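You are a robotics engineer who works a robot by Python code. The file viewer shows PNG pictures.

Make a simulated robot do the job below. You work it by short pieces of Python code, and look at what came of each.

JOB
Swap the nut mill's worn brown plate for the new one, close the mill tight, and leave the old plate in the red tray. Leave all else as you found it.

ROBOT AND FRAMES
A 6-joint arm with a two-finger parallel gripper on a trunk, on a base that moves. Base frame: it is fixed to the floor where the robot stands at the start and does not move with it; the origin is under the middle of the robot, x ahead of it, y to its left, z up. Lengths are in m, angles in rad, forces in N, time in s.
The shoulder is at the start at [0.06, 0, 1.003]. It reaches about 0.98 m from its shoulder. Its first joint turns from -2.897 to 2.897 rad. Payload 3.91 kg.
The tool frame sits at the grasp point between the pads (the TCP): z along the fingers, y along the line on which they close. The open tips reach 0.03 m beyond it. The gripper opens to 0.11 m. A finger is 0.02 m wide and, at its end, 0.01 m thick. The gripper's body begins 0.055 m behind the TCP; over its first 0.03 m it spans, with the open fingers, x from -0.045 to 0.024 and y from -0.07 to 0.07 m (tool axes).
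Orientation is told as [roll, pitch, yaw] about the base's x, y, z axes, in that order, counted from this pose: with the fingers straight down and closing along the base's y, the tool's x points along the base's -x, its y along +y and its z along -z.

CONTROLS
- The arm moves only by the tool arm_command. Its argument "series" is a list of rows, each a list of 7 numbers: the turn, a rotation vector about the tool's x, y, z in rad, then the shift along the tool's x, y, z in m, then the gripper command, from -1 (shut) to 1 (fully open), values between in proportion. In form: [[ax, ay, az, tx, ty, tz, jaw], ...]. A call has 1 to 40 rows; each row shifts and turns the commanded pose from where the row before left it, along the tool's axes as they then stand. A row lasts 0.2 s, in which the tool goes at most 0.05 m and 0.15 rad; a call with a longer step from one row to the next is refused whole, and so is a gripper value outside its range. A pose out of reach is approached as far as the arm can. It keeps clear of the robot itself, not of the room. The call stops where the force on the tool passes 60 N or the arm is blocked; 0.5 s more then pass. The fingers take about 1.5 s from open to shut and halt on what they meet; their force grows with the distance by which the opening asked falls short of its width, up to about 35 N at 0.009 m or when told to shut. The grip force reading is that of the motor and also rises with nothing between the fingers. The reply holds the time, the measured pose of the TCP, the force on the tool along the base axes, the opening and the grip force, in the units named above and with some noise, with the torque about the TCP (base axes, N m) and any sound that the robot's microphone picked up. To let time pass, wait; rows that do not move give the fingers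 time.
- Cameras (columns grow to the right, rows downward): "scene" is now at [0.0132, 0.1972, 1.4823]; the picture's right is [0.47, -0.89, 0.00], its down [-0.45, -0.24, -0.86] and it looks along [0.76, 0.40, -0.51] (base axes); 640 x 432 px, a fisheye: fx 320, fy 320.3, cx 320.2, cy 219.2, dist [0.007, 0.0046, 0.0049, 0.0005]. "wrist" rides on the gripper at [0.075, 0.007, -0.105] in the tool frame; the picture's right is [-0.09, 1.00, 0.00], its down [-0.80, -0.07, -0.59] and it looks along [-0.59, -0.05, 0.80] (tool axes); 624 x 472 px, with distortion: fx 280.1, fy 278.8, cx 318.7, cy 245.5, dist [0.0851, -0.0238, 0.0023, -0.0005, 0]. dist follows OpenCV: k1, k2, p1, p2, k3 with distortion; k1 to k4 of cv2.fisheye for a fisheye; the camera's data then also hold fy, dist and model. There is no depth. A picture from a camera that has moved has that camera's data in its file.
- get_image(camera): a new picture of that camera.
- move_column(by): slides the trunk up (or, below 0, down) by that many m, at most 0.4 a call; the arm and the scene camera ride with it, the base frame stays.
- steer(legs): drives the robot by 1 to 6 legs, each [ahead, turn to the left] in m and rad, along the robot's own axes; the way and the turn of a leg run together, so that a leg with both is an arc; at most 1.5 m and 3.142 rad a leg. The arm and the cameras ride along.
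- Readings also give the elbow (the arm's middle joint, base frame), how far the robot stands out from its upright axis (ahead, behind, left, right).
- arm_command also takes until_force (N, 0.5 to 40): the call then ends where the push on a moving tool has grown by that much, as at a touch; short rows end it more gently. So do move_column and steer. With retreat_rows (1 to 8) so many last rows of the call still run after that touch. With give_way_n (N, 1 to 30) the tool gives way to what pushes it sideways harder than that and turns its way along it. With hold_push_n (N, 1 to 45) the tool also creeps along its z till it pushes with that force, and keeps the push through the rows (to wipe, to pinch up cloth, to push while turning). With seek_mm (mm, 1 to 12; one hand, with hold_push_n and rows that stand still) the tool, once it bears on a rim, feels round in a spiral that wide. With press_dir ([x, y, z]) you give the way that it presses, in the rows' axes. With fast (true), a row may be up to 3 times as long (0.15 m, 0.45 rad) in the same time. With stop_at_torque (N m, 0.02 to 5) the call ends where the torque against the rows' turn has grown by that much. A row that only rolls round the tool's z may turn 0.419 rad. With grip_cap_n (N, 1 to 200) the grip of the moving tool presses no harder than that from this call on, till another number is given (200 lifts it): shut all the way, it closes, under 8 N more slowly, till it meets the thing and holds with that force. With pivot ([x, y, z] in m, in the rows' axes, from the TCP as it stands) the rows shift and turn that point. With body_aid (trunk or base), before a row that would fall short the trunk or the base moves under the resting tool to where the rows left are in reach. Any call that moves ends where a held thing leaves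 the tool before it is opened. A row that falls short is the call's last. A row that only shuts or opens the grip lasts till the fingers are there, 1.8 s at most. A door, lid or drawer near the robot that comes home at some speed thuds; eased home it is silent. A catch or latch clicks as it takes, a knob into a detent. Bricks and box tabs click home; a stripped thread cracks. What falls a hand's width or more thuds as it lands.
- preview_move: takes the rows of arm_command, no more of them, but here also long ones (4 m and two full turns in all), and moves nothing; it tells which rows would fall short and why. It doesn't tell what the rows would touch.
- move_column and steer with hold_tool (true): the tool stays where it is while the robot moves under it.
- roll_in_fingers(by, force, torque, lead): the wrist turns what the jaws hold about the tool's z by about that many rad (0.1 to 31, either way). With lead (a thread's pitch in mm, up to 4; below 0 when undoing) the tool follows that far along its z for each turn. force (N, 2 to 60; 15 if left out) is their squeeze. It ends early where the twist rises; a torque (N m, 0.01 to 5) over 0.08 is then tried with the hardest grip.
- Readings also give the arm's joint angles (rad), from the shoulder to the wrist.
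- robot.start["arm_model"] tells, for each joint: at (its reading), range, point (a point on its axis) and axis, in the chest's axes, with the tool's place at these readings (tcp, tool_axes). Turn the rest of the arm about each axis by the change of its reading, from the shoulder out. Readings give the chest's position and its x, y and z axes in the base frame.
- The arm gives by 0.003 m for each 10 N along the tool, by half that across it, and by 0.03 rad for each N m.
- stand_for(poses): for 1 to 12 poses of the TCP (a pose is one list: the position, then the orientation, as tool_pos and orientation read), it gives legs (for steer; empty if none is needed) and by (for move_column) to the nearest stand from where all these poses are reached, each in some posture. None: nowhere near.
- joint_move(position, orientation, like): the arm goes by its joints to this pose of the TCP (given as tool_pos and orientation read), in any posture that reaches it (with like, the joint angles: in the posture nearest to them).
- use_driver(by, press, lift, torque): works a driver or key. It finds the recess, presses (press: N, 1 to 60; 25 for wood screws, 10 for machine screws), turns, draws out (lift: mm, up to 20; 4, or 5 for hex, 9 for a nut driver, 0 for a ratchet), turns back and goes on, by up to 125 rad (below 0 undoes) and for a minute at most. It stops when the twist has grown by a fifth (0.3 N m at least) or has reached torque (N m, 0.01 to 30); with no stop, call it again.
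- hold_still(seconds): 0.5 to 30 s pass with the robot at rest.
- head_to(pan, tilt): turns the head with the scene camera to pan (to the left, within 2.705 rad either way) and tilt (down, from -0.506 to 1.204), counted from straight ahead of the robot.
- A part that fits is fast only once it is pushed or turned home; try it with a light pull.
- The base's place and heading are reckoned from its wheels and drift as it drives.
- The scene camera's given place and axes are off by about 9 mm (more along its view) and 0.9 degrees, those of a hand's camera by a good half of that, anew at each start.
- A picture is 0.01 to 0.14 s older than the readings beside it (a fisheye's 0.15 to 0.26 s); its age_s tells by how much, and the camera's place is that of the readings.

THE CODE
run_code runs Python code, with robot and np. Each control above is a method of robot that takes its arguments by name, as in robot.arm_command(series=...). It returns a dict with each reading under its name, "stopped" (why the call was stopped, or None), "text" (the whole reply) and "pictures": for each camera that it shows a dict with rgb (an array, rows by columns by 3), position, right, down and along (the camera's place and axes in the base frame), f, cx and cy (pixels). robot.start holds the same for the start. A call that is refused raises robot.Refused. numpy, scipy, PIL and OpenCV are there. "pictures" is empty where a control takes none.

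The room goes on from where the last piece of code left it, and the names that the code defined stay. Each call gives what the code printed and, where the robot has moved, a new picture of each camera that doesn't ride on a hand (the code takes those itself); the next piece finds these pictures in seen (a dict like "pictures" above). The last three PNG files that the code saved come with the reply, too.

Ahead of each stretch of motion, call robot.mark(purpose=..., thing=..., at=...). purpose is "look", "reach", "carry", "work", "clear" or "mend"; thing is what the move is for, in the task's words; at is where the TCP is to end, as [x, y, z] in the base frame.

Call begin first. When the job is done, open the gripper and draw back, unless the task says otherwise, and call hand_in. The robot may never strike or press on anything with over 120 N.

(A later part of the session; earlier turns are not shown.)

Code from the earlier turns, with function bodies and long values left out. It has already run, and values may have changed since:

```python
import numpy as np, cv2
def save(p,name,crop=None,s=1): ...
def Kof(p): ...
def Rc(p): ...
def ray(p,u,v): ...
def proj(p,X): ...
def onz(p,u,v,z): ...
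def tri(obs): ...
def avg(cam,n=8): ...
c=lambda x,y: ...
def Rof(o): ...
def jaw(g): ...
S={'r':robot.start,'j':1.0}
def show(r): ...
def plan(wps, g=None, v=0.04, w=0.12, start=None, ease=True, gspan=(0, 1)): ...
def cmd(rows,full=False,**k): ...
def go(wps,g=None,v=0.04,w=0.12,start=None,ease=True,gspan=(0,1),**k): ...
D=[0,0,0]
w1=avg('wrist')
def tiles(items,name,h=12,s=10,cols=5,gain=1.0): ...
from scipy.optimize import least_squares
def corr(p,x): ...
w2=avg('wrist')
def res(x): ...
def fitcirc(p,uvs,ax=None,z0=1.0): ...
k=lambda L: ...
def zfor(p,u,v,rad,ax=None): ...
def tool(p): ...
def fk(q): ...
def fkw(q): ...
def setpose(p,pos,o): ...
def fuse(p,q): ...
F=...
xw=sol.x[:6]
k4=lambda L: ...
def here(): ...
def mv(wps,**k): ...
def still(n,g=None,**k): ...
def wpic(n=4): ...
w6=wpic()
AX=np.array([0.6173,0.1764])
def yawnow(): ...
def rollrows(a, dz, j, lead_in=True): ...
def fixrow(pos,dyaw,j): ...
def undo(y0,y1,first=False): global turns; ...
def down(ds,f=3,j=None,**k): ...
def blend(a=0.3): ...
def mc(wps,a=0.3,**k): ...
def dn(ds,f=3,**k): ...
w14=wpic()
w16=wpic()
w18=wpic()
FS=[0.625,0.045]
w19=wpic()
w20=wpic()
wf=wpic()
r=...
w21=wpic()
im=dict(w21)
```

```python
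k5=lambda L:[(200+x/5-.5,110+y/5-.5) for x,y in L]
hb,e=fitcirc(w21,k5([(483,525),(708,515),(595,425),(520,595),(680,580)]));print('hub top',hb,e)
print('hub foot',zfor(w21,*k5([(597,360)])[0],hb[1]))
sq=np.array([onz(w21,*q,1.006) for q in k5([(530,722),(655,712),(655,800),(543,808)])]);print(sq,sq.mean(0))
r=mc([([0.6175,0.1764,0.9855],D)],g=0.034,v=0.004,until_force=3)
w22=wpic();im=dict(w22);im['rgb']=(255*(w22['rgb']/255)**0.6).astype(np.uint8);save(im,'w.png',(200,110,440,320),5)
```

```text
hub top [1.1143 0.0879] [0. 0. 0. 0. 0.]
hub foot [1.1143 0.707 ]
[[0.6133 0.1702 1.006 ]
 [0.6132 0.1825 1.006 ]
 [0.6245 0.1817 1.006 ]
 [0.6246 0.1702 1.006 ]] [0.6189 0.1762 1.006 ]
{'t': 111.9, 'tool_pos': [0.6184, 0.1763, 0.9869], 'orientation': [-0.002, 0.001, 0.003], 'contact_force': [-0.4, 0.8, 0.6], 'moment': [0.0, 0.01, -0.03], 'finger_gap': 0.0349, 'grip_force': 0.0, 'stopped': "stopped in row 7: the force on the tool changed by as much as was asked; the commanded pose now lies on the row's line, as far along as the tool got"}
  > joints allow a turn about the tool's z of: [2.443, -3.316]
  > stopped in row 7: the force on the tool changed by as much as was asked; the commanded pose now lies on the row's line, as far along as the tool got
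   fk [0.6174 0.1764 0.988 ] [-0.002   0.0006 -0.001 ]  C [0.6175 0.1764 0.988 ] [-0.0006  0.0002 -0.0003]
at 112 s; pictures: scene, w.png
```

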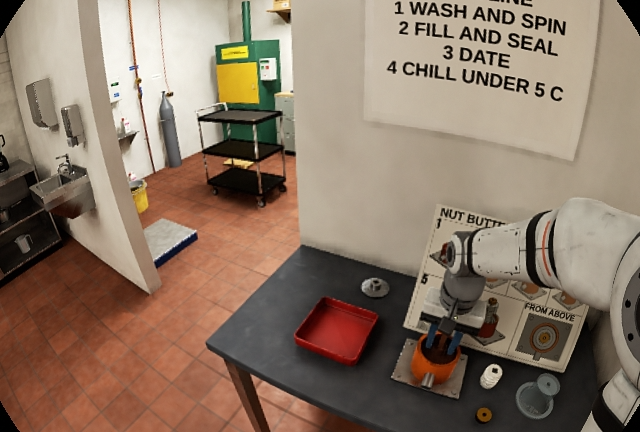

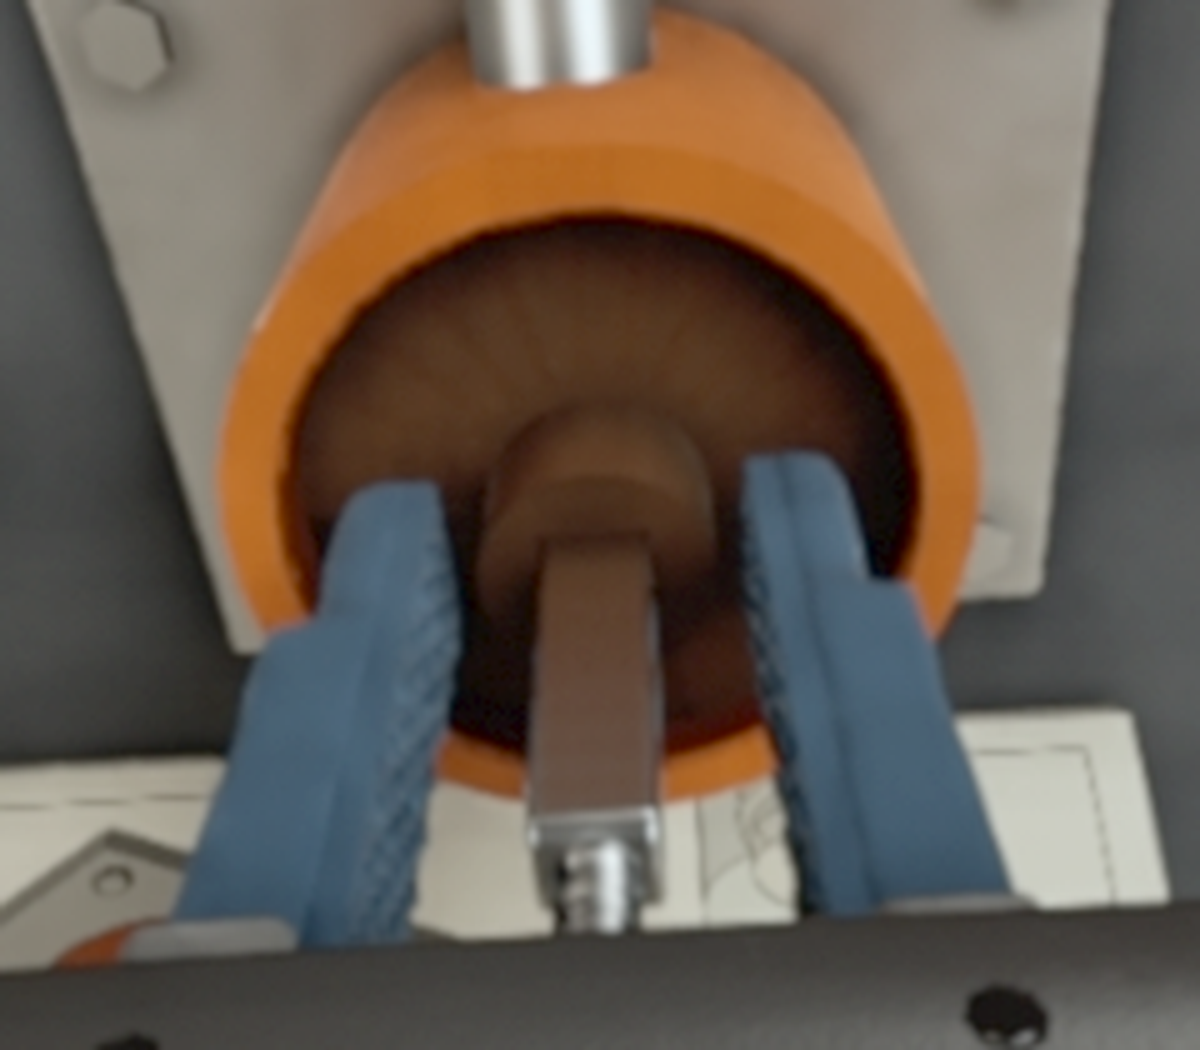

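```python
hb,e=fitcirc(w21,k5([(483,525),(708,515),(595,425),(520,595),(680,580)]),z0=0.96);print('hub top',hb,e)
print('hub foot',zfor(w21,*k5([(597,360)])[0],hb[1]))
hb,e=fitcirc(w22,k5([(477,585),(717,570),(598,477)]),z0=0.96);print('hub top',hb,e)
print('hub foot',zfor(w22,*k5([(598,403)])[0],hb[1]))
for p,q in [(w21,(595,482)),(w22,(595,538)),(w21,(592,717)),(w22,(592,812))]:
    o,d=ray(p,*k5([q])[0]);print(o+d*(AX[0]-0.0062-o[0])/d[0])
print(tri([(w21,*k5([(530,722)])[0]),(w22,*k5([(527,817)])[0]),(w19,200+447/4-.5,80+378/4-.5)]))
save(avg('scene',4),'a.png',(390,280,490,395),9)
```

```text
hub top [0.9617 0.0139] [ 0.5 -0.2 -0.   0.5 -0.8]
hub foot [0.9428 0.8784]
hub top [0.962  0.0139] [ 0. -0.  0.]
hub foot [0.9432 0.8836]
[0.6111 0.1765 0.9616]
[0.6111 0.1767 0.9621]
[0.6111 0.1766 1.0088]
[0.6111 0.1768 1.0086]
(array([0.6092, 0.171 , 1.011 ]), [0.0002, 0.0005, 0.0004])
at 112 s; pictures: a.png
```

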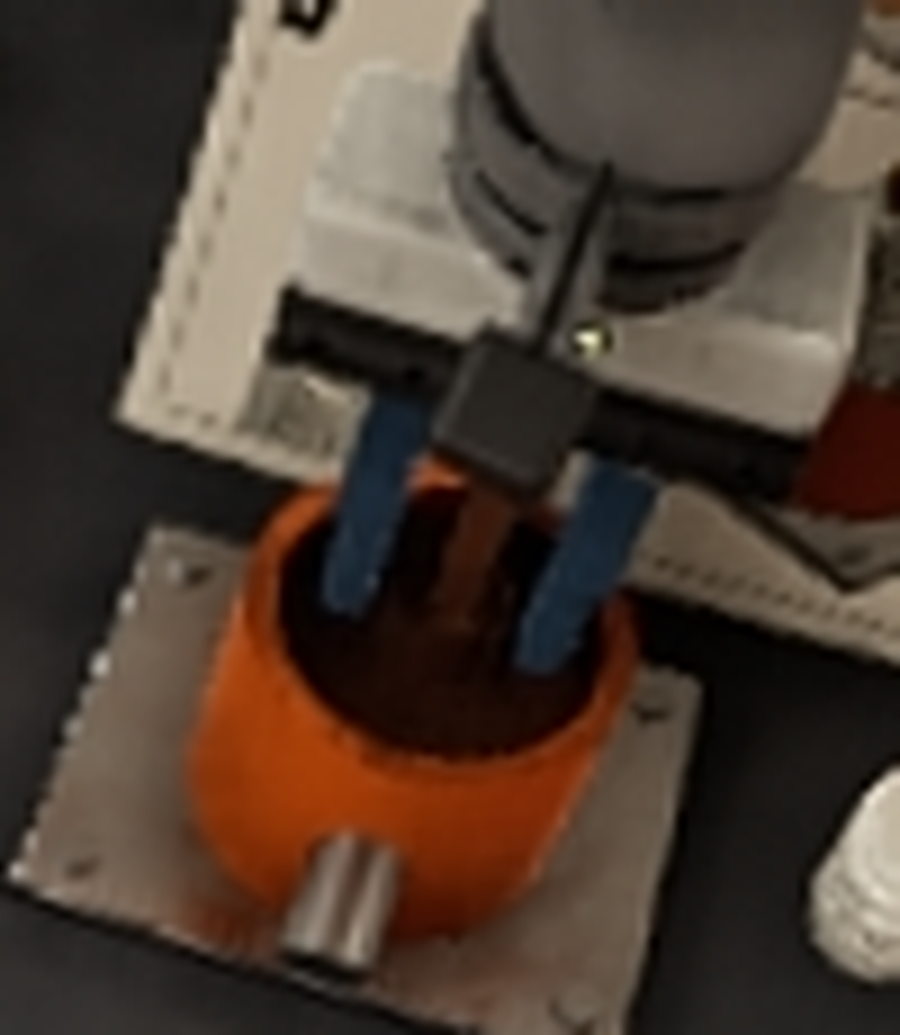

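```python
r=still(1,g=0,grip_cap_n=200);pl_pose=here();w23=wpic()
TR=[0.612,0.405]
robot.mark(purpose='carry',thing='worn brown plate: to the red tray',at=[*TR,0.93])
r=mc([([0.6175,0.1764,1.01],D)],v=0.004,until_force=14)
w24=wpic()
def gam(p,g=0.6):
    im=dict(p);im['rgb']=(255*(p['rgb']/255)**g).astype(np.uint8);return im
save(gam(w23),'w.png',(200,110,440,320),4);save(gam(w24),'w2.png',(200,110,440,320),4)
for z in (0.905,0.91):print([onz(w14,x/2,y/2,z) for x,y in [(945,75),(895,372),(1150,347)]],[onz(w6,x/2,y/2,z) for x,y in [(205,148),(372,468),(115,497)]])
```

```text
{'t': 112.5, 'tool_pos': [0.6184, 0.1764, 0.9869], 'orientation': [-0.002, 0.001, 0.003], 'contact_force': [0.2, 0.5, 0.7], 'moment': [-0.02, -0.07, 0.03], 'finger_gap': 0.0274, 'grip_force': 34.8, 'stopped': None}
  > mean force: [-0.09, 0.15, 0.58]
  > joints allow a turn about the tool's z of: [2.443, -3.316]
   fk [0.6174 0.1764 0.988 ] [-0.002   0.0006 -0.001 ]
{'t': 114.5, 'tool_pos': [0.618, 0.1767, 1.0083], 'orientation': [-0.002, 0.001, 0.003], 'contact_force': [-1.4, 0.1, -3.2], 'moment': [-0.03, 0.02, 0.03], 'finger_gap': 0.0274, 'grip_force': 35.2, 'stopped': None}
  > joints allow a turn about the tool's z of: [2.443, -3.316]
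   fk [0.6178 0.1765 1.0092] [-0.0025  0.0015 -0.0011]  C [0.6176 0.1764 1.0097] [-0.0007  0.0005 -0.0003]
[array([0.548, 0.327, 0.905]), array([0.699 , 0.3339, 0.905 ]), array([0.6971, 0.48  , 0.905 ])] [array([0.7   , 0.3321, 0.905 ]), array([0.5505, 0.3338, 0.905 ]), array([0.5511, 0.4774, 0.905 ])]
[array([0.5477, 0.3249, 0.91  ]), array([0.6966, 0.3317, 0.91  ]), array([0.6947, 0.4757, 0.91  ])] [array([0.7001, 0.3289, 0.91  ]), array([0.5534, 0.3305, 0.91  ]), array([0.554 , 0.4713, 0.91  ])]
at 115 s; pictures: scene, w.png, w2.png
```

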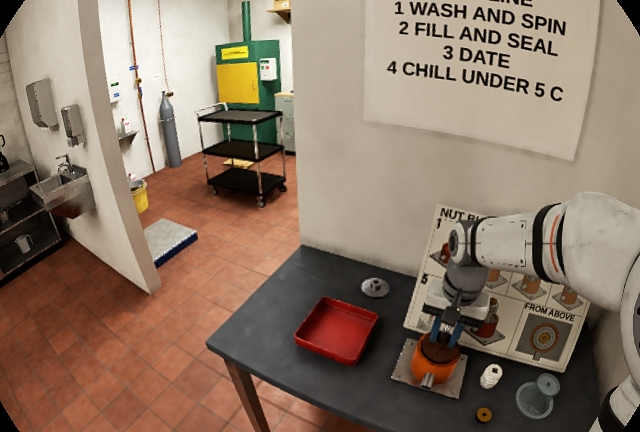

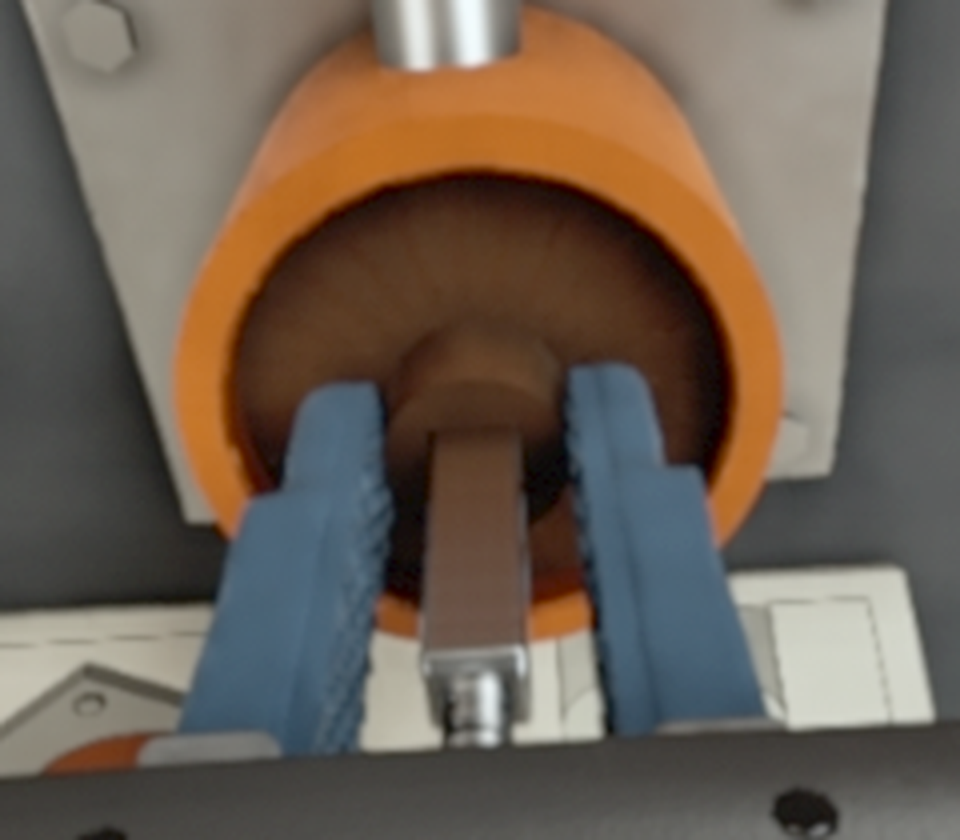

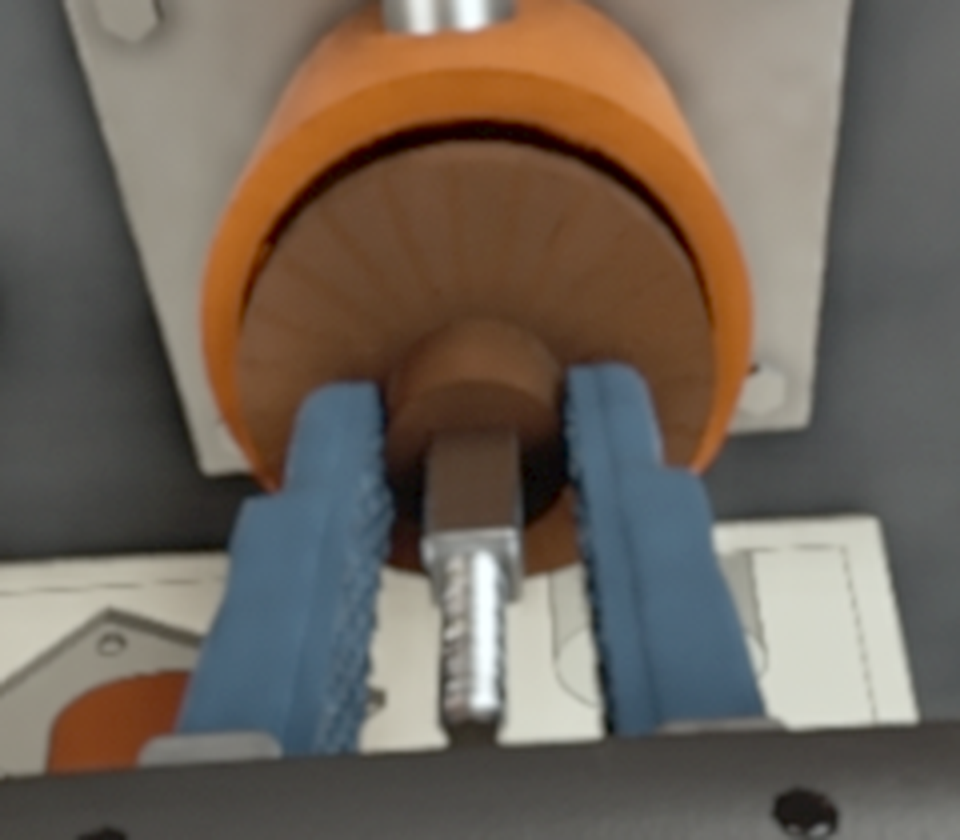

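```python
TR=[0.625,0.405]
robot.mark(purpose='carry',thing='worn brown plate: to the red tray',at=[*TR,0.932])
r=mc([([0.6172,0.1764,1.066],D)],v=0.005,until_force=10)
w25=wpic()
if not r['stopped']: r=mc([([0.6172,0.1764,1.11],D)],v=0.015)
w26=wpic();save(gam(w25),'w.png',(200,80,440,320),4);save(gam(w26,.8),'w2.png',None,2)
```

```text
{'t': 117.6, 'tool_pos': [0.6182, 0.1787, 1.0647], 'orientation': [-0.002, 0.001, 0.003], 'contact_force': [-0.6, 0.0, -2.6], 'moment': [-0.03, -0.02, -0.01], 'finger_gap': 0.0274, 'grip_force': 35.4, 'stopped': None}
  > joints allow a turn about the tool's z of: [2.443, -3.316]
   fk [0.618  0.177  1.0661] [-0.0026  0.0015 -0.0004]  C [0.6175 0.1766 1.066 ] [-0.0008  0.0004 -0.0001]
{'t': 119.1, 'tool_pos': [0.6185, 0.1765, 1.1091], 'orientation': [-0.002, 0.001, 0.003], 'contact_force': [0.9, 0.4, -3.9], 'moment': [-0.01, 0.0, 0.01], 'finger_gap': 0.0274, 'grip_force': 35.3, 'stopped': None}
  > joints allow a turn about the tool's z of: [2.443, -3.316]
   fk [0.6186 0.1759 1.1108] [-0.0031  0.0023 -0.0006]  C [0.6176 0.1762 1.1103] [-0.0009  0.0007 -0.0002]
at 119 s; pictures: scene, w.png, w2.png
```

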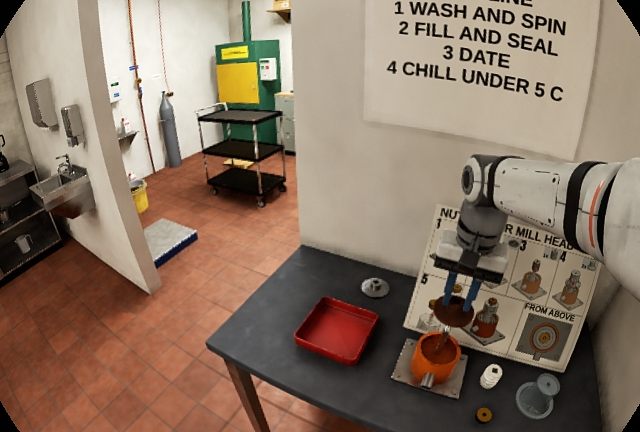

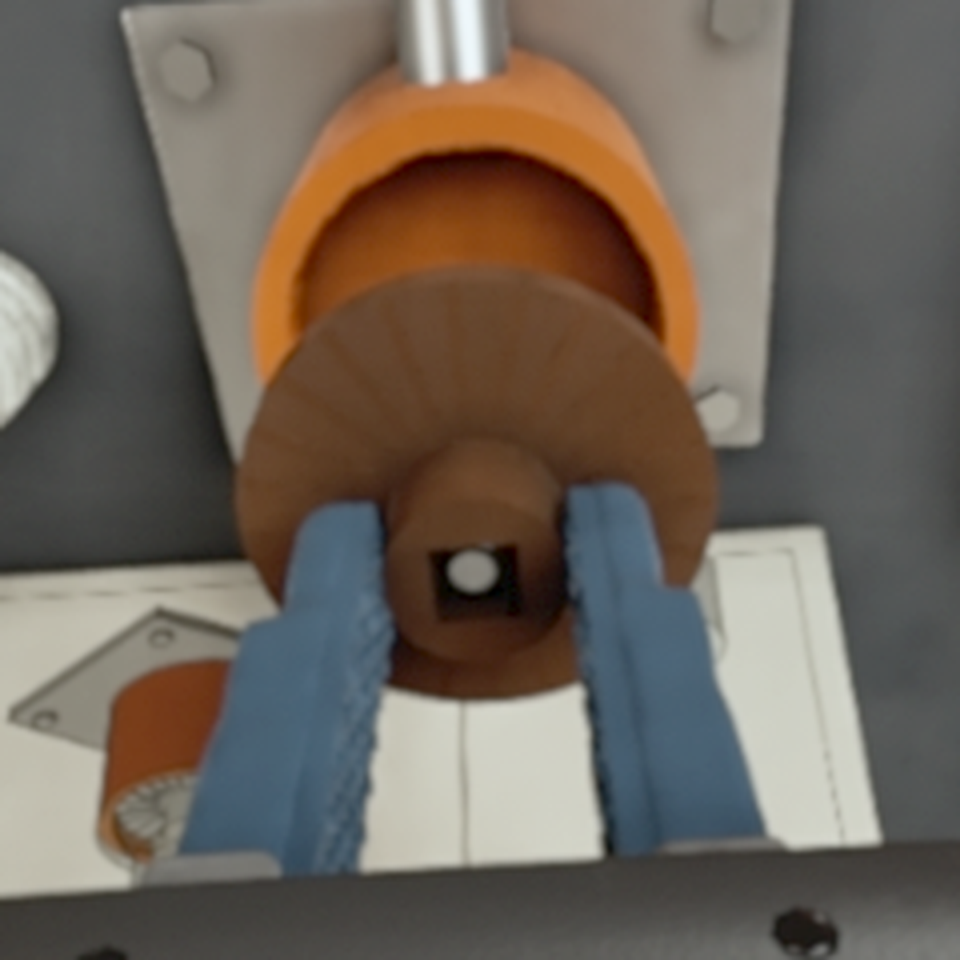

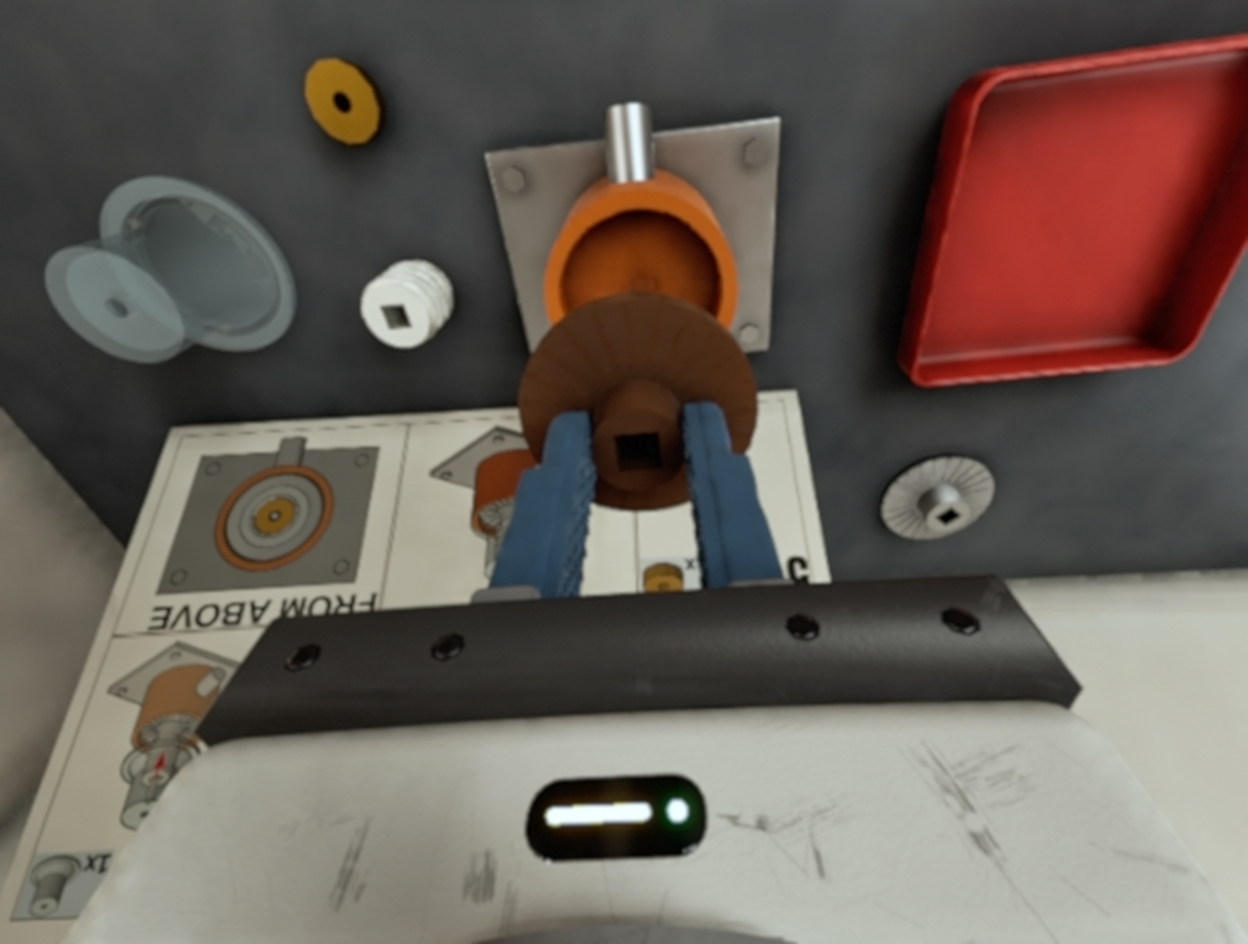

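```python
r=mc([([0.62,0.26,1.11],D),([0.624,0.37,1.06],D),([*TR,0.995],D),([*TR,0.95],D)],v=0.035,a=0.15)
r=dn([0.004,0.003]+[0.002]*11,4)
tray_pose=here()
w27=wpic();save(w27,'w.png',None,2);s27=avg('scene',4);save(s27,'a.png',(340,260,480,400),7)
X,e=tri([(w26,474,257.7),(w14,465.3,248.3),(corr(F[id(w2)],xw),481.1,250.3)]);print(X,e)
for z in (0.90,0.903):
    print(onz(w26,474,257.7,z),onz(w14,465.3,248.3,z),onz(corr(F[id(w2)],xw),481.1,250.3,z))
sq=np.array([onz(corr(w1,xw),435+x/12-.5,210+y/12-.5,0.902) for x,y in [(472,517),(572,458),(622,508),(528,566)]]);d=np.roll(sq,-1,0)-sq;print(sq,np.degrees(np.arctan2(d[:,1],d[:,0]))%90)
```

```text
{'t': 121.9, 'tool_pos': [0.6241, 0.4037, 0.9498], 'orientation': [0.003, -0.003, 0.003], 'contact_force': [1.1, 0.4, -3.2], 'moment': [0.02, 0.0, 0.03], 'finger_gap': 0.0274, 'grip_force': 35.1, 'stopped': None}
  > joints allow a turn about the tool's z of: [2.094, -3.665]
   fk [0.6248 0.4042 0.9516] [ 0.0057 -0.0022 -0.0009]  C [0.625  0.4049 0.9502] [ 0.0009 -0.0003 -0.0001]
{'t': 124.4, 'tool_pos': [0.6247, 0.4056, 0.9311], 'orientation': [0.001, -0.001, 0.003], 'contact_force': [-0.3, 0.7, -1.9], 'moment': [-0.08, -0.01, -0.01], 'finger_gap': 0.0274, 'grip_force': 34.8, 'stopped': "stopped in row 10: the force on the tool changed by as much as was asked; the commanded pose now lies on the row's line, as far along as the tool got"}
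  > joints allow a turn about the tool's z of: [2.094, -3.665]
  > stopped in row 10: the force on the tool changed by as much as was asked; the commanded pose now lies on the row's line, as far along as the tool got
   fk [0.6257 0.4048 0.9318] [ 0.0023  0.     -0.0024]
[0.8177 0.3881 0.8868] [0.0003, 0.0002, 0.0002]
[0.8067 0.3804 0.9   ] [0.807  0.3805 0.9   ] [0.8068 0.3794 0.9   ]
[0.8041 0.3786 0.903 ] [0.8046 0.3788 0.903 ] [0.8044 0.3775 0.903 ]
[[0.8027 0.3678 0.902 ]
 [0.7944 0.3773 0.902 ]
 [0.8027 0.3849 0.902 ]
 [0.8111 0.3761 0.902 ]] [40.9446 42.5655 43.4468 44.699 ]
at 124 s; pictures: scene, w.png, a.png
```

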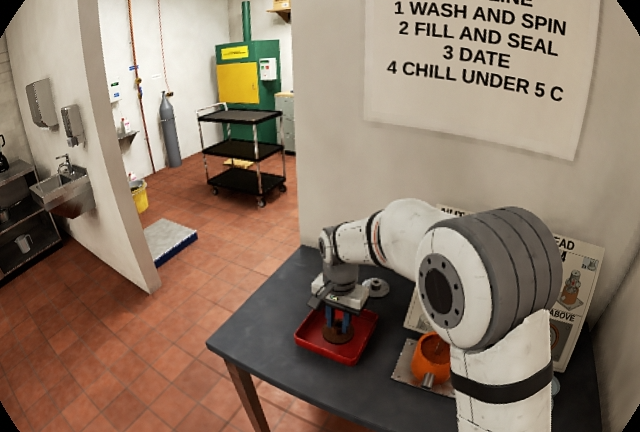

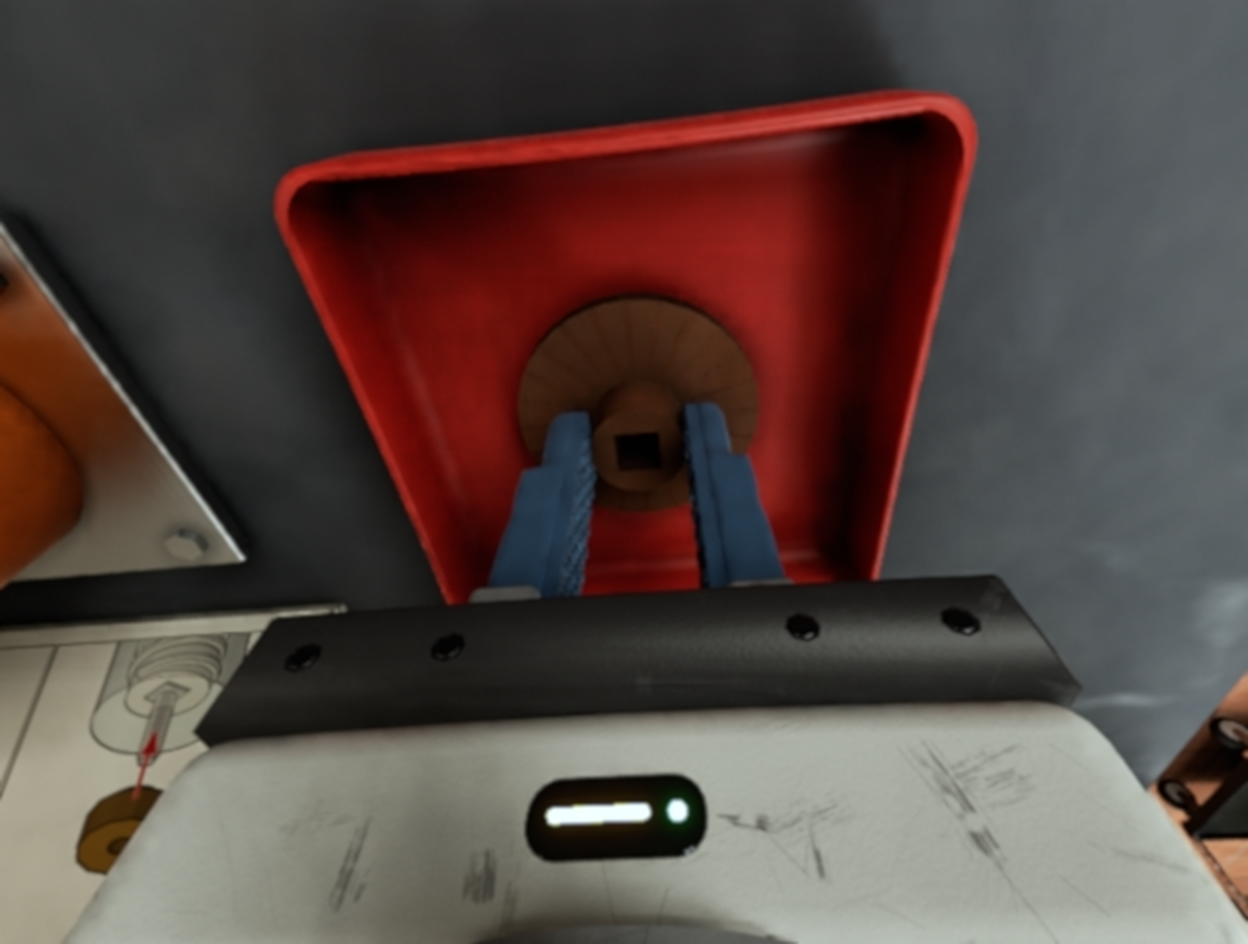

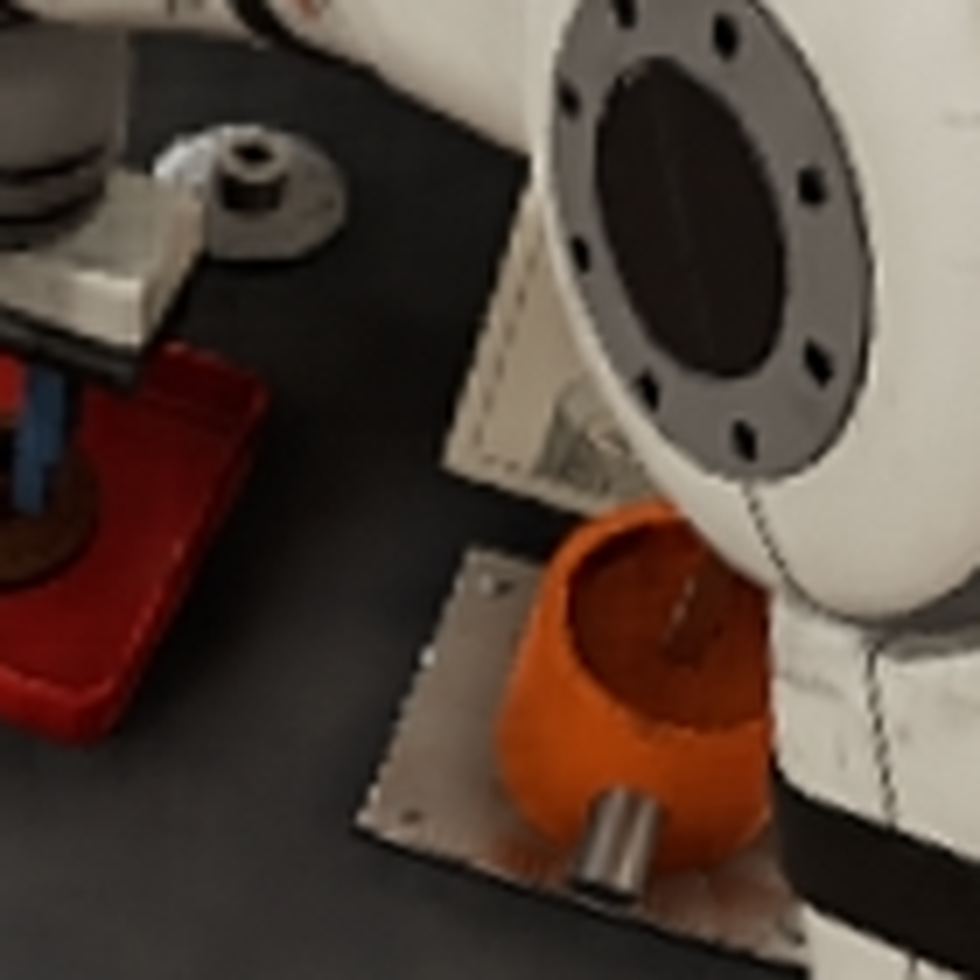

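```python
for q in [(900,585),(1100,576),(1240,568)]: print(onz(w26,q[0]/2,q[1]/2,0.877))
print(onz(w26,797/2,391/2,0.877))
NP=[0.805,0.379]
for y in (0.75,0.3):
    print(robot.preview_move(series=plan([([*TR,0.975],D),([0.72,0.39,0.995],[0,0,y/2]),([*NP,0.985],[0,0,y]),([*NP,0.925],[0,0,y])],start=S['C']))['text'])
```

```text
[0.9005 0.3722 0.877 ]
[0.8996 0.5251 0.877 ]
[0.897  0.6237 0.877 ]
[0.7095 0.2733 0.877 ]
every row is in reach
every row is in reach
at 124 s; pictures: scene
```

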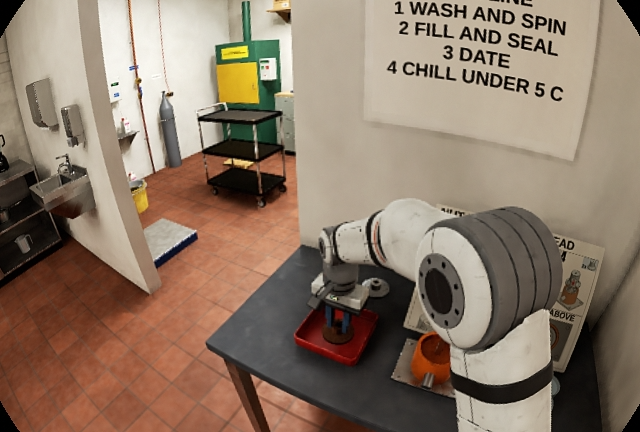

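```python
robot.mark(purpose='clear',thing='worn brown plate in the red tray',at=[*TR,0.932])
r=still(1,g=0.046)
robot.mark(purpose='reach',thing='new plate',at=[*NP,0.929])
r=mc([([*TR,0.965],D),([0.72,0.392,0.985],[0,0,0.45]),([0.795,0.38,0.975],[0,0,0.73]),([*NP,0.952],[0,0,0.75])],v=0.035,a=0.15)
w28=wpic();save(w28,'w.png',(230,110,410,270),7);save(w28,'w2.png',None,1.5)
```

```text
{'t': 125.2, 'tool_pos': [0.6248, 0.4057, 0.9309], 'orientation': [0.001, -0.001, 0.003], 'contact_force': [0.6, -0.8, 0.2], 'moment': [-0.01, -0.03, -0.02], 'finger_gap': 0.0461, 'grip_force': 0.0, 'stopped': None}
  > mean force: [-0.35, 0.37, -0.4]
  > joints allow a turn about the tool's z of: [2.094, -3.665]
   fk [0.6257 0.4048 0.9318] [ 0.0023  0.     -0.0024]
{'t': 127.6, 'tool_pos': [0.8053, 0.3792, 0.9502], 'orientation': [0.006, -0.003, 0.751], 'contact_force': [-0.2, 0.2, -0.3], 'moment': [0.01, -0.02, 0.03], 'finger_gap': 0.0461, 'grip_force': 0.3, 'stopped': None}
  > joints allow a turn about the tool's z of: [3.142, -2.793]
   fk [0.8052 0.3786 0.9511] [ 0.0041 -0.0044  0.7492]  C [0.805  0.3789 0.9519] [ 0.0006 -0.0007  0.7499]
at 128 s; pictures: scene, w.png, w2.png
```

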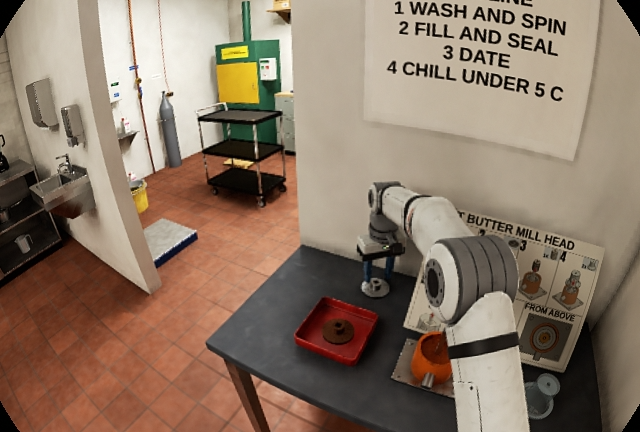

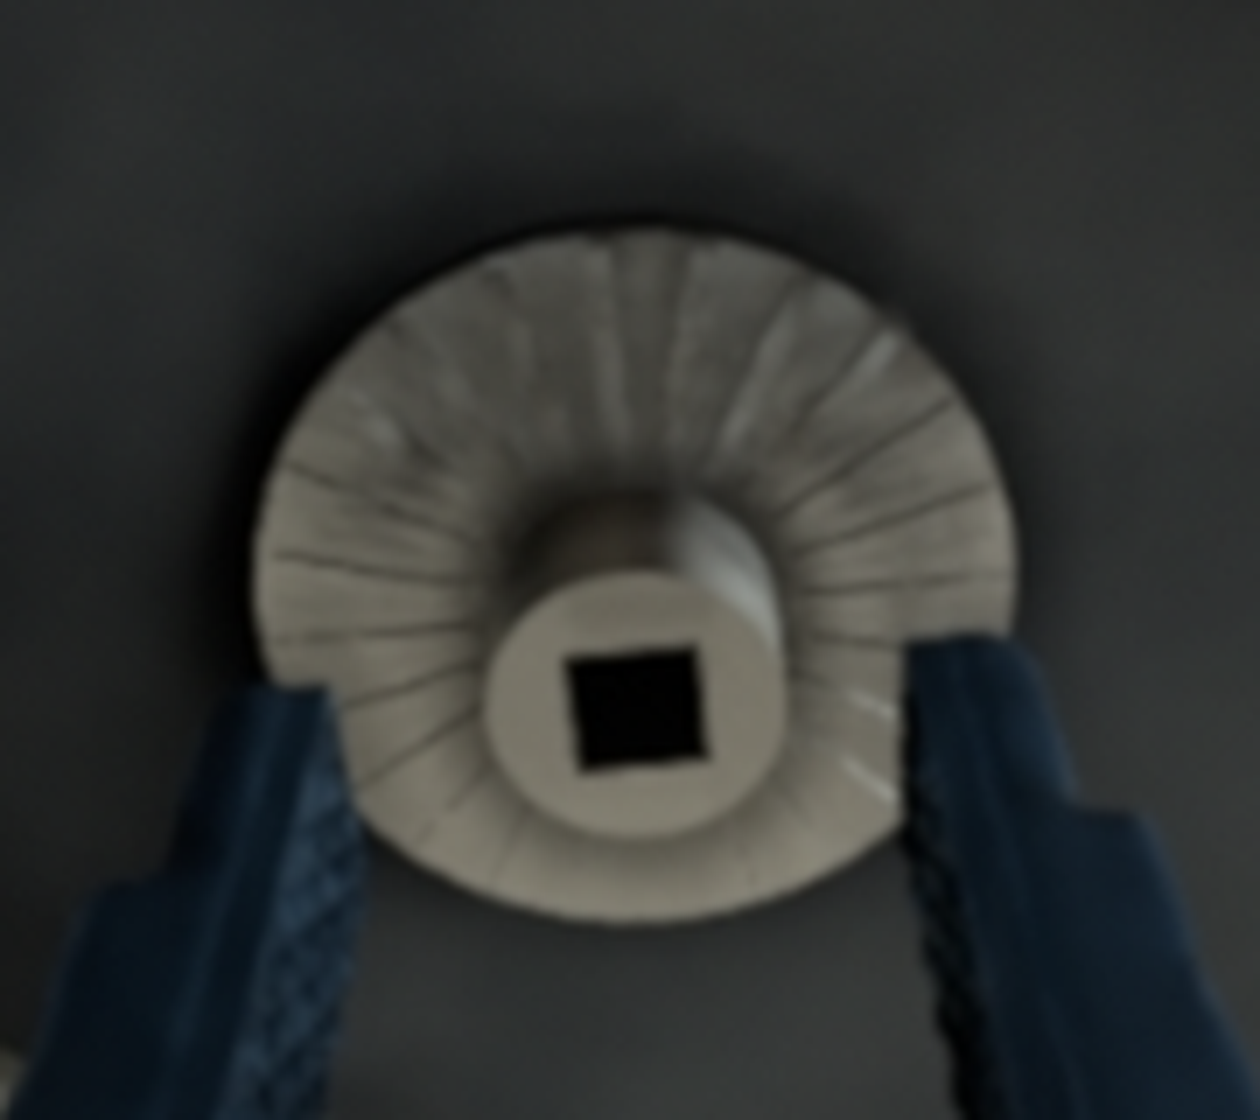

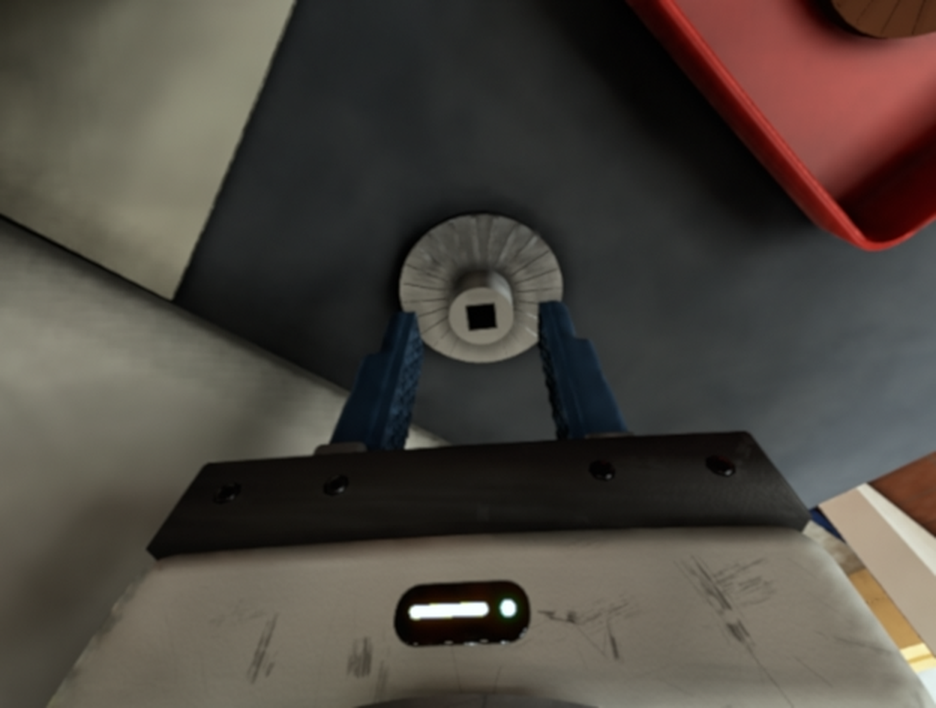

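```python
from scipy.ndimage import map_coordinates
def sqfit(p,uvs,z,sign=1):
    # refine a square from edge gradients; returns centre, angle, side
    g=cv2.GaussianBlur(p['rgb'].astype(float).mean(2),(0,0),0.5)
    P=np.array([onz(p,*q,z) for q in uvs])[:,:2];c0=P.mean(0);pts=[]
    for i in range(4):
        a,b=P[i],P[(i+1)%4];n=(a+b)/2-c0;n/=np.linalg.norm(n)
        for t in np.linspace(.2,.8,9):
            s=np.linspace(-.0015,.0015,61);Q=a+t*(b-a)+s[:,None]*n
            uv=proj(p,np.c_[Q,np.full(61,z)]);I=map_coordinates(g,[uv[:,1],uv[:,0]],order=3)
            d=np.clip(sign*np.gradient(I),0,None)**3;pts.append((i,a+t*(b-a)+(d@s/d.sum())*n))
    a0=np.arctan2(*((P[0]+P[1])/2-c0)[::-1]);sg=np.sign((P[1]-P[0])[0]*(P[2]-P[1])[1]-(P[1]-P[0])[1]*(P[2]-P[1])[0])
    f=lambda x:[((q-x[:2])@[np.cos(x[2]+sg*i*np.pi/2),np.sin(x[2]+sg*i*np.pi/2)]-x[3])*1000 for i,q in pts]
    s=least_squares(f,[*c0,a0,.006],loss='soft_l1',f_scale=.1,x_scale=[1e-3,1e-3,.1,1e-3]);return s.x[:2],round((s.x[2]+.7)%(np.pi/2)-.7,4),round(2*s.x[3],5),round(np.std(s.fun),3)
k7=lambda L:[(230+x/7-.5,110+y/7-.5) for x,y in L]
for z in (0.900,0.902,0.904):
    print(z,sqfit(w28,k7([(560,657),(699,644),(711,760),(577,774)]),z),np.linalg.norm(np.subtract(*[onz(w28,*q,z-0.019) for q in k7([(252,585),(1018,555)])])))
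k4b=lambda L:[(200+x/4-.5,80+y/4-.5) for x,y in L]
print('old',sqfit(w26,k4b([(429,551),(519,545),(522,616),(437,622)]),1.1108-0.026),np.linalg.norm(np.subtract(*[onz(w25,*q,1.0661-0.045) for q in k4b([(236,500),(719,480)])])))
print('fs',sqfit(wf,[(200+x/4-.5,110+y/4-.5) for x,y in [(418,566),(526,559),(530,639),(429,646)]],0.9171+0.0045))
print('fs on',sqfit(w16,k4([(507,600),(634,588),(641,695),(520,706)]),1.0075))
```

```text
0.9 (array([0.8073, 0.3821]), np.float64(0.7616), np.float64(0.01225), np.float64(0.059)) 0.0762342012891286
0.902 (array([0.8064, 0.3814]), np.float64(0.7616), np.float64(0.0121), np.float64(0.058)) 0.07538857798612116
0.904 (array([0.8055, 0.3807]), np.float64(0.7616), np.float64(0.01194), np.float64(0.057)) 0.07454295468311371
old (array([0.6179, 0.176 ]), np.float64(0.0035), np.float64(0.01256), np.float64(0.112)) 0.07458682254211872
fs (array([0.6259, 0.0452]), np.float64(0.0047), np.float64(0.01249), np.float64(0.051))
code39:11: RuntimeWarning: invalid value encountered in scalar divide
  d=np.clip(sign*np.gradient(I),0,None)**3;pts.append((i,a+t*(b-a)+(d@s/d.sum())*n))
Traceback (most recent call last):
  File "code39", line 21, in <module>
    print('fs on',sqfit(w16,k4([(507,600),(634,588),(641,695),(520,706)]),1.0075))
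                  ~~~~~^^^^^^^^^^^^^^^^^^^^^^^^^^^^^^^^^^^^^^^^^^^^^^^^^^^^^^^^^^
  File "code39", line 14, in sqfit
    s=least_squares(f,[*c0,a0,.006],loss='soft_l1',f_scale=.1,x_scale=[1e-3,1e-3,.1,1e-3]);return s.x[:2],round((s.x[2]+.7)%(np.pi/2)-.7,4),round(2*s.x[3],5),round(np.std(s.fun),3)
ValueError: Residuals are not finite in the initial point.
at 128 s; pictures: none, as the robot has not moved
```

```python
NP=[0.806,0.381]
r=mc([([*NP,0.9295],[0,0,0.757])],g=0.033,v=0.008)
w29=wpic();save(gam(w29,.8),'w.png',(200,80,440,320),4)
def circfit(p,c0,rad,z,angs,sign=0,wd=.002,ch=None):
    g=cv2.GaussianBlur(p['rgb'].astype(float),(0,0),0.5);pts=[]
    for a in angs:
        n=np.array([np.cos(a),np.sin(a)]);s=np.linspace(-wd,wd,61);Q=np.array(c0)+(rad+s[:,None])*n
        uv=proj(p,np.c_[Q,np.full(61,z)]);I=np.array([map_coordinates(g[...,i],[uv[:,1],uv[:,0]],order=3) for i in range(3)])
        G=np.gradient(I,axis=1);d=(np.linalg.norm(G,axis=0) if sign==0 else np.clip(sign*G.mean(0),1e-6,None))**4
        pts.append(np.array(c0)+(rad+d@s/d.sum())*n)
    pts=np.array(pts);s=least_squares(lambda x:(np.linalg.norm(pts-x[:2],axis=1)-x[2])*1000,[*c0,rad],loss='soft_l1',f_scale=.1,x_scale=1e-3);return np.round(s.x*1000,2),round(np.std(s.fun),2)
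def tv(p): return corr(setpose(p,[0,0,0],D),xw)   # picture in a hand-fixed frame
A=np.radians(np.r_[np.arange(90,271,10),-15,-5,5,15])
print('old',circfit(tv(w26),[0,0],0.0372,-0.046,A),sqfit(tv(w26),k4b([(429,551),(519,545),(522,616),(437,622)]),-0.026))
print('new',circfit(tv(w29),[0,0],0.0372,-0.046,A,-1),sqfit(tv(w29),k4b([(429,551),(519,545),(522,616),(437,622)]),-0.026),circfit(tv(w29),[0,0],0.014,-0.026,np.radians(np.arange(0,360,15)),-1))
```

```text
{'t': 128.9, 'tool_pos': [0.8047, 0.3828, 0.9295], 'orientation': [0.006, -0.003, 0.759], 'contact_force': [0.1, 0.9, 0.6], 'moment': [0.01, 0.01, 0.0], 'finger_gap': 0.0343, 'grip_force': 0.0, 'stopped': None}
  > joints allow a turn about the tool's z of: [3.142, -2.793]
   fk [0.8063 0.3818 0.9301] [ 0.004  -0.0044  0.758 ]  C [0.8061 0.3812 0.9297] [ 0.0012 -0.0013  0.7573]
old (array([-0.7 ,  0.12, 37.84]), np.float64(0.38)) (array([-0.0004,  0.0001]), np.float64(0.002), np.float64(0.01257), np.float64(0.109))
new (array([-0.56, -1.39, 37.28]), np.float64(0.16)) (array([-0.0012, -0.0009]), np.float64(-0.0032), np.float64(0.01209), np.float64(0.093)) (array([-1.27, -0.93, 13.77]), np.float64(0.45))
at 129 s; pictures: scene, w.png
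```

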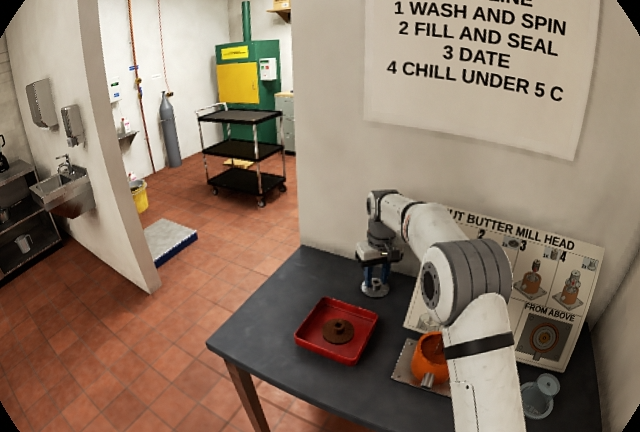

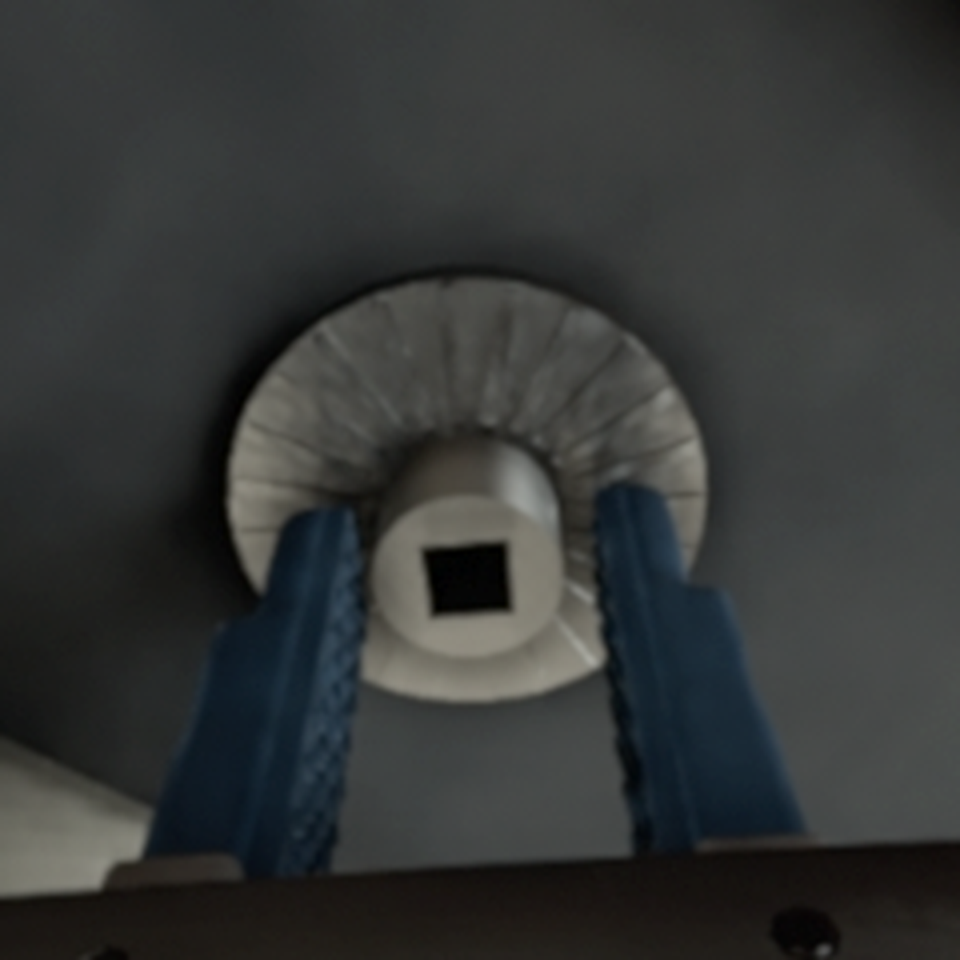

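```python
r=cmd([[0,0,0,0,-0.0008,0.0004,jaw(0.029)],[0,0,0,0,0,0,-1]]);S['C'][0]+=Rof(S['C'][1])@[0,-0.0008,0.0004]
w30=wpic();print(here())
SQ=k4b([(429,551),(519,545),(522,616),(437,622)])
print('new',circfit(tv(w30),[0,0],0.0372,-0.046,A,-1),sqfit(tv(w30),SQ,-0.026))
robot.mark(purpose='carry',thing='new plate: onto the spindle of the mill',at=[*AX,0.988])
if 0.025<r['finger_gap']<0.03:
    r=mc([([0.804,0.381,0.965],[0,0,0.755]),([0.73,0.355,1.05],[0,0,0.5]),([0.645,0.25,1.112],[0,0,0.15]),([*AX,1.112],[0,0,0.006]),([*AX,1.10],[0,0,0.006])],v=0.033,a=0.2)
    w31=wpic();save(gam(w31,.8),'w.png',(200,80,440,320),4)
    print('new',circfit(tv(w31),[0,0],0.0372,-0.046,A,0),sqfit(tv(w31),SQ,-0.026));print(tool(avg('wrist',1)))
    save(avg('scene',3),'a.png',(380,250,520,405),6)
```

```text
{'t': 130.3, 'tool_pos': [0.8053, 0.3808, 0.9295], 'orientation': [0.006, -0.001, 0.759], 'contact_force': [-0.6, -0.3, -0.3], 'moment': [0.01, -0.04, -0.02], 'finger_gap': 0.0272, 'grip_force': 35.1, 'stopped': None}
  > joints allow a turn about the tool's z of: [3.142, -2.793]
(array([0.8057, 0.3806, 0.9297]), array([ 0.0043, -0.0024,  0.757 ]))
new (array([ 0.83, -0.04, 37.4 ]), np.float64(0.11)) (array([0.0001, 0.0001]), np.float64(0.0062), np.float64(0.01195), np.float64(0.071))
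{'t': 133.9, 'tool_pos': [0.6173, 0.1769, 1.0997], 'orientation': [0.0, 0.0, 0.004], 'contact_force': [-0.1, 0.8, -3.0], 'moment': [0.04, -0.01, 0.0], 'finger_gap': 0.0272, 'grip_force': 34.9, 'stopped': None}
  > joints allow a turn about the tool's z of: [2.443, -3.316]
   fk [0.6167 0.1768 1.1003] [0.002  0.0002 0.0021]  C [0.6172 0.1765 1.1001] [0.0004 0.     0.0052]
new (array([ 0.04,  0.13, 37.51]), np.float64(0.43)) (array([0.0001, 0.0001]), np.float64(0.0071), np.float64(0.0121), np.float64(0.05))
(array([0.6164, 0.1766, 1.0992]), array([-0.0002,  0.0015,  0.0047]))
at 134 s; pictures: scene, w.png, a.png
```

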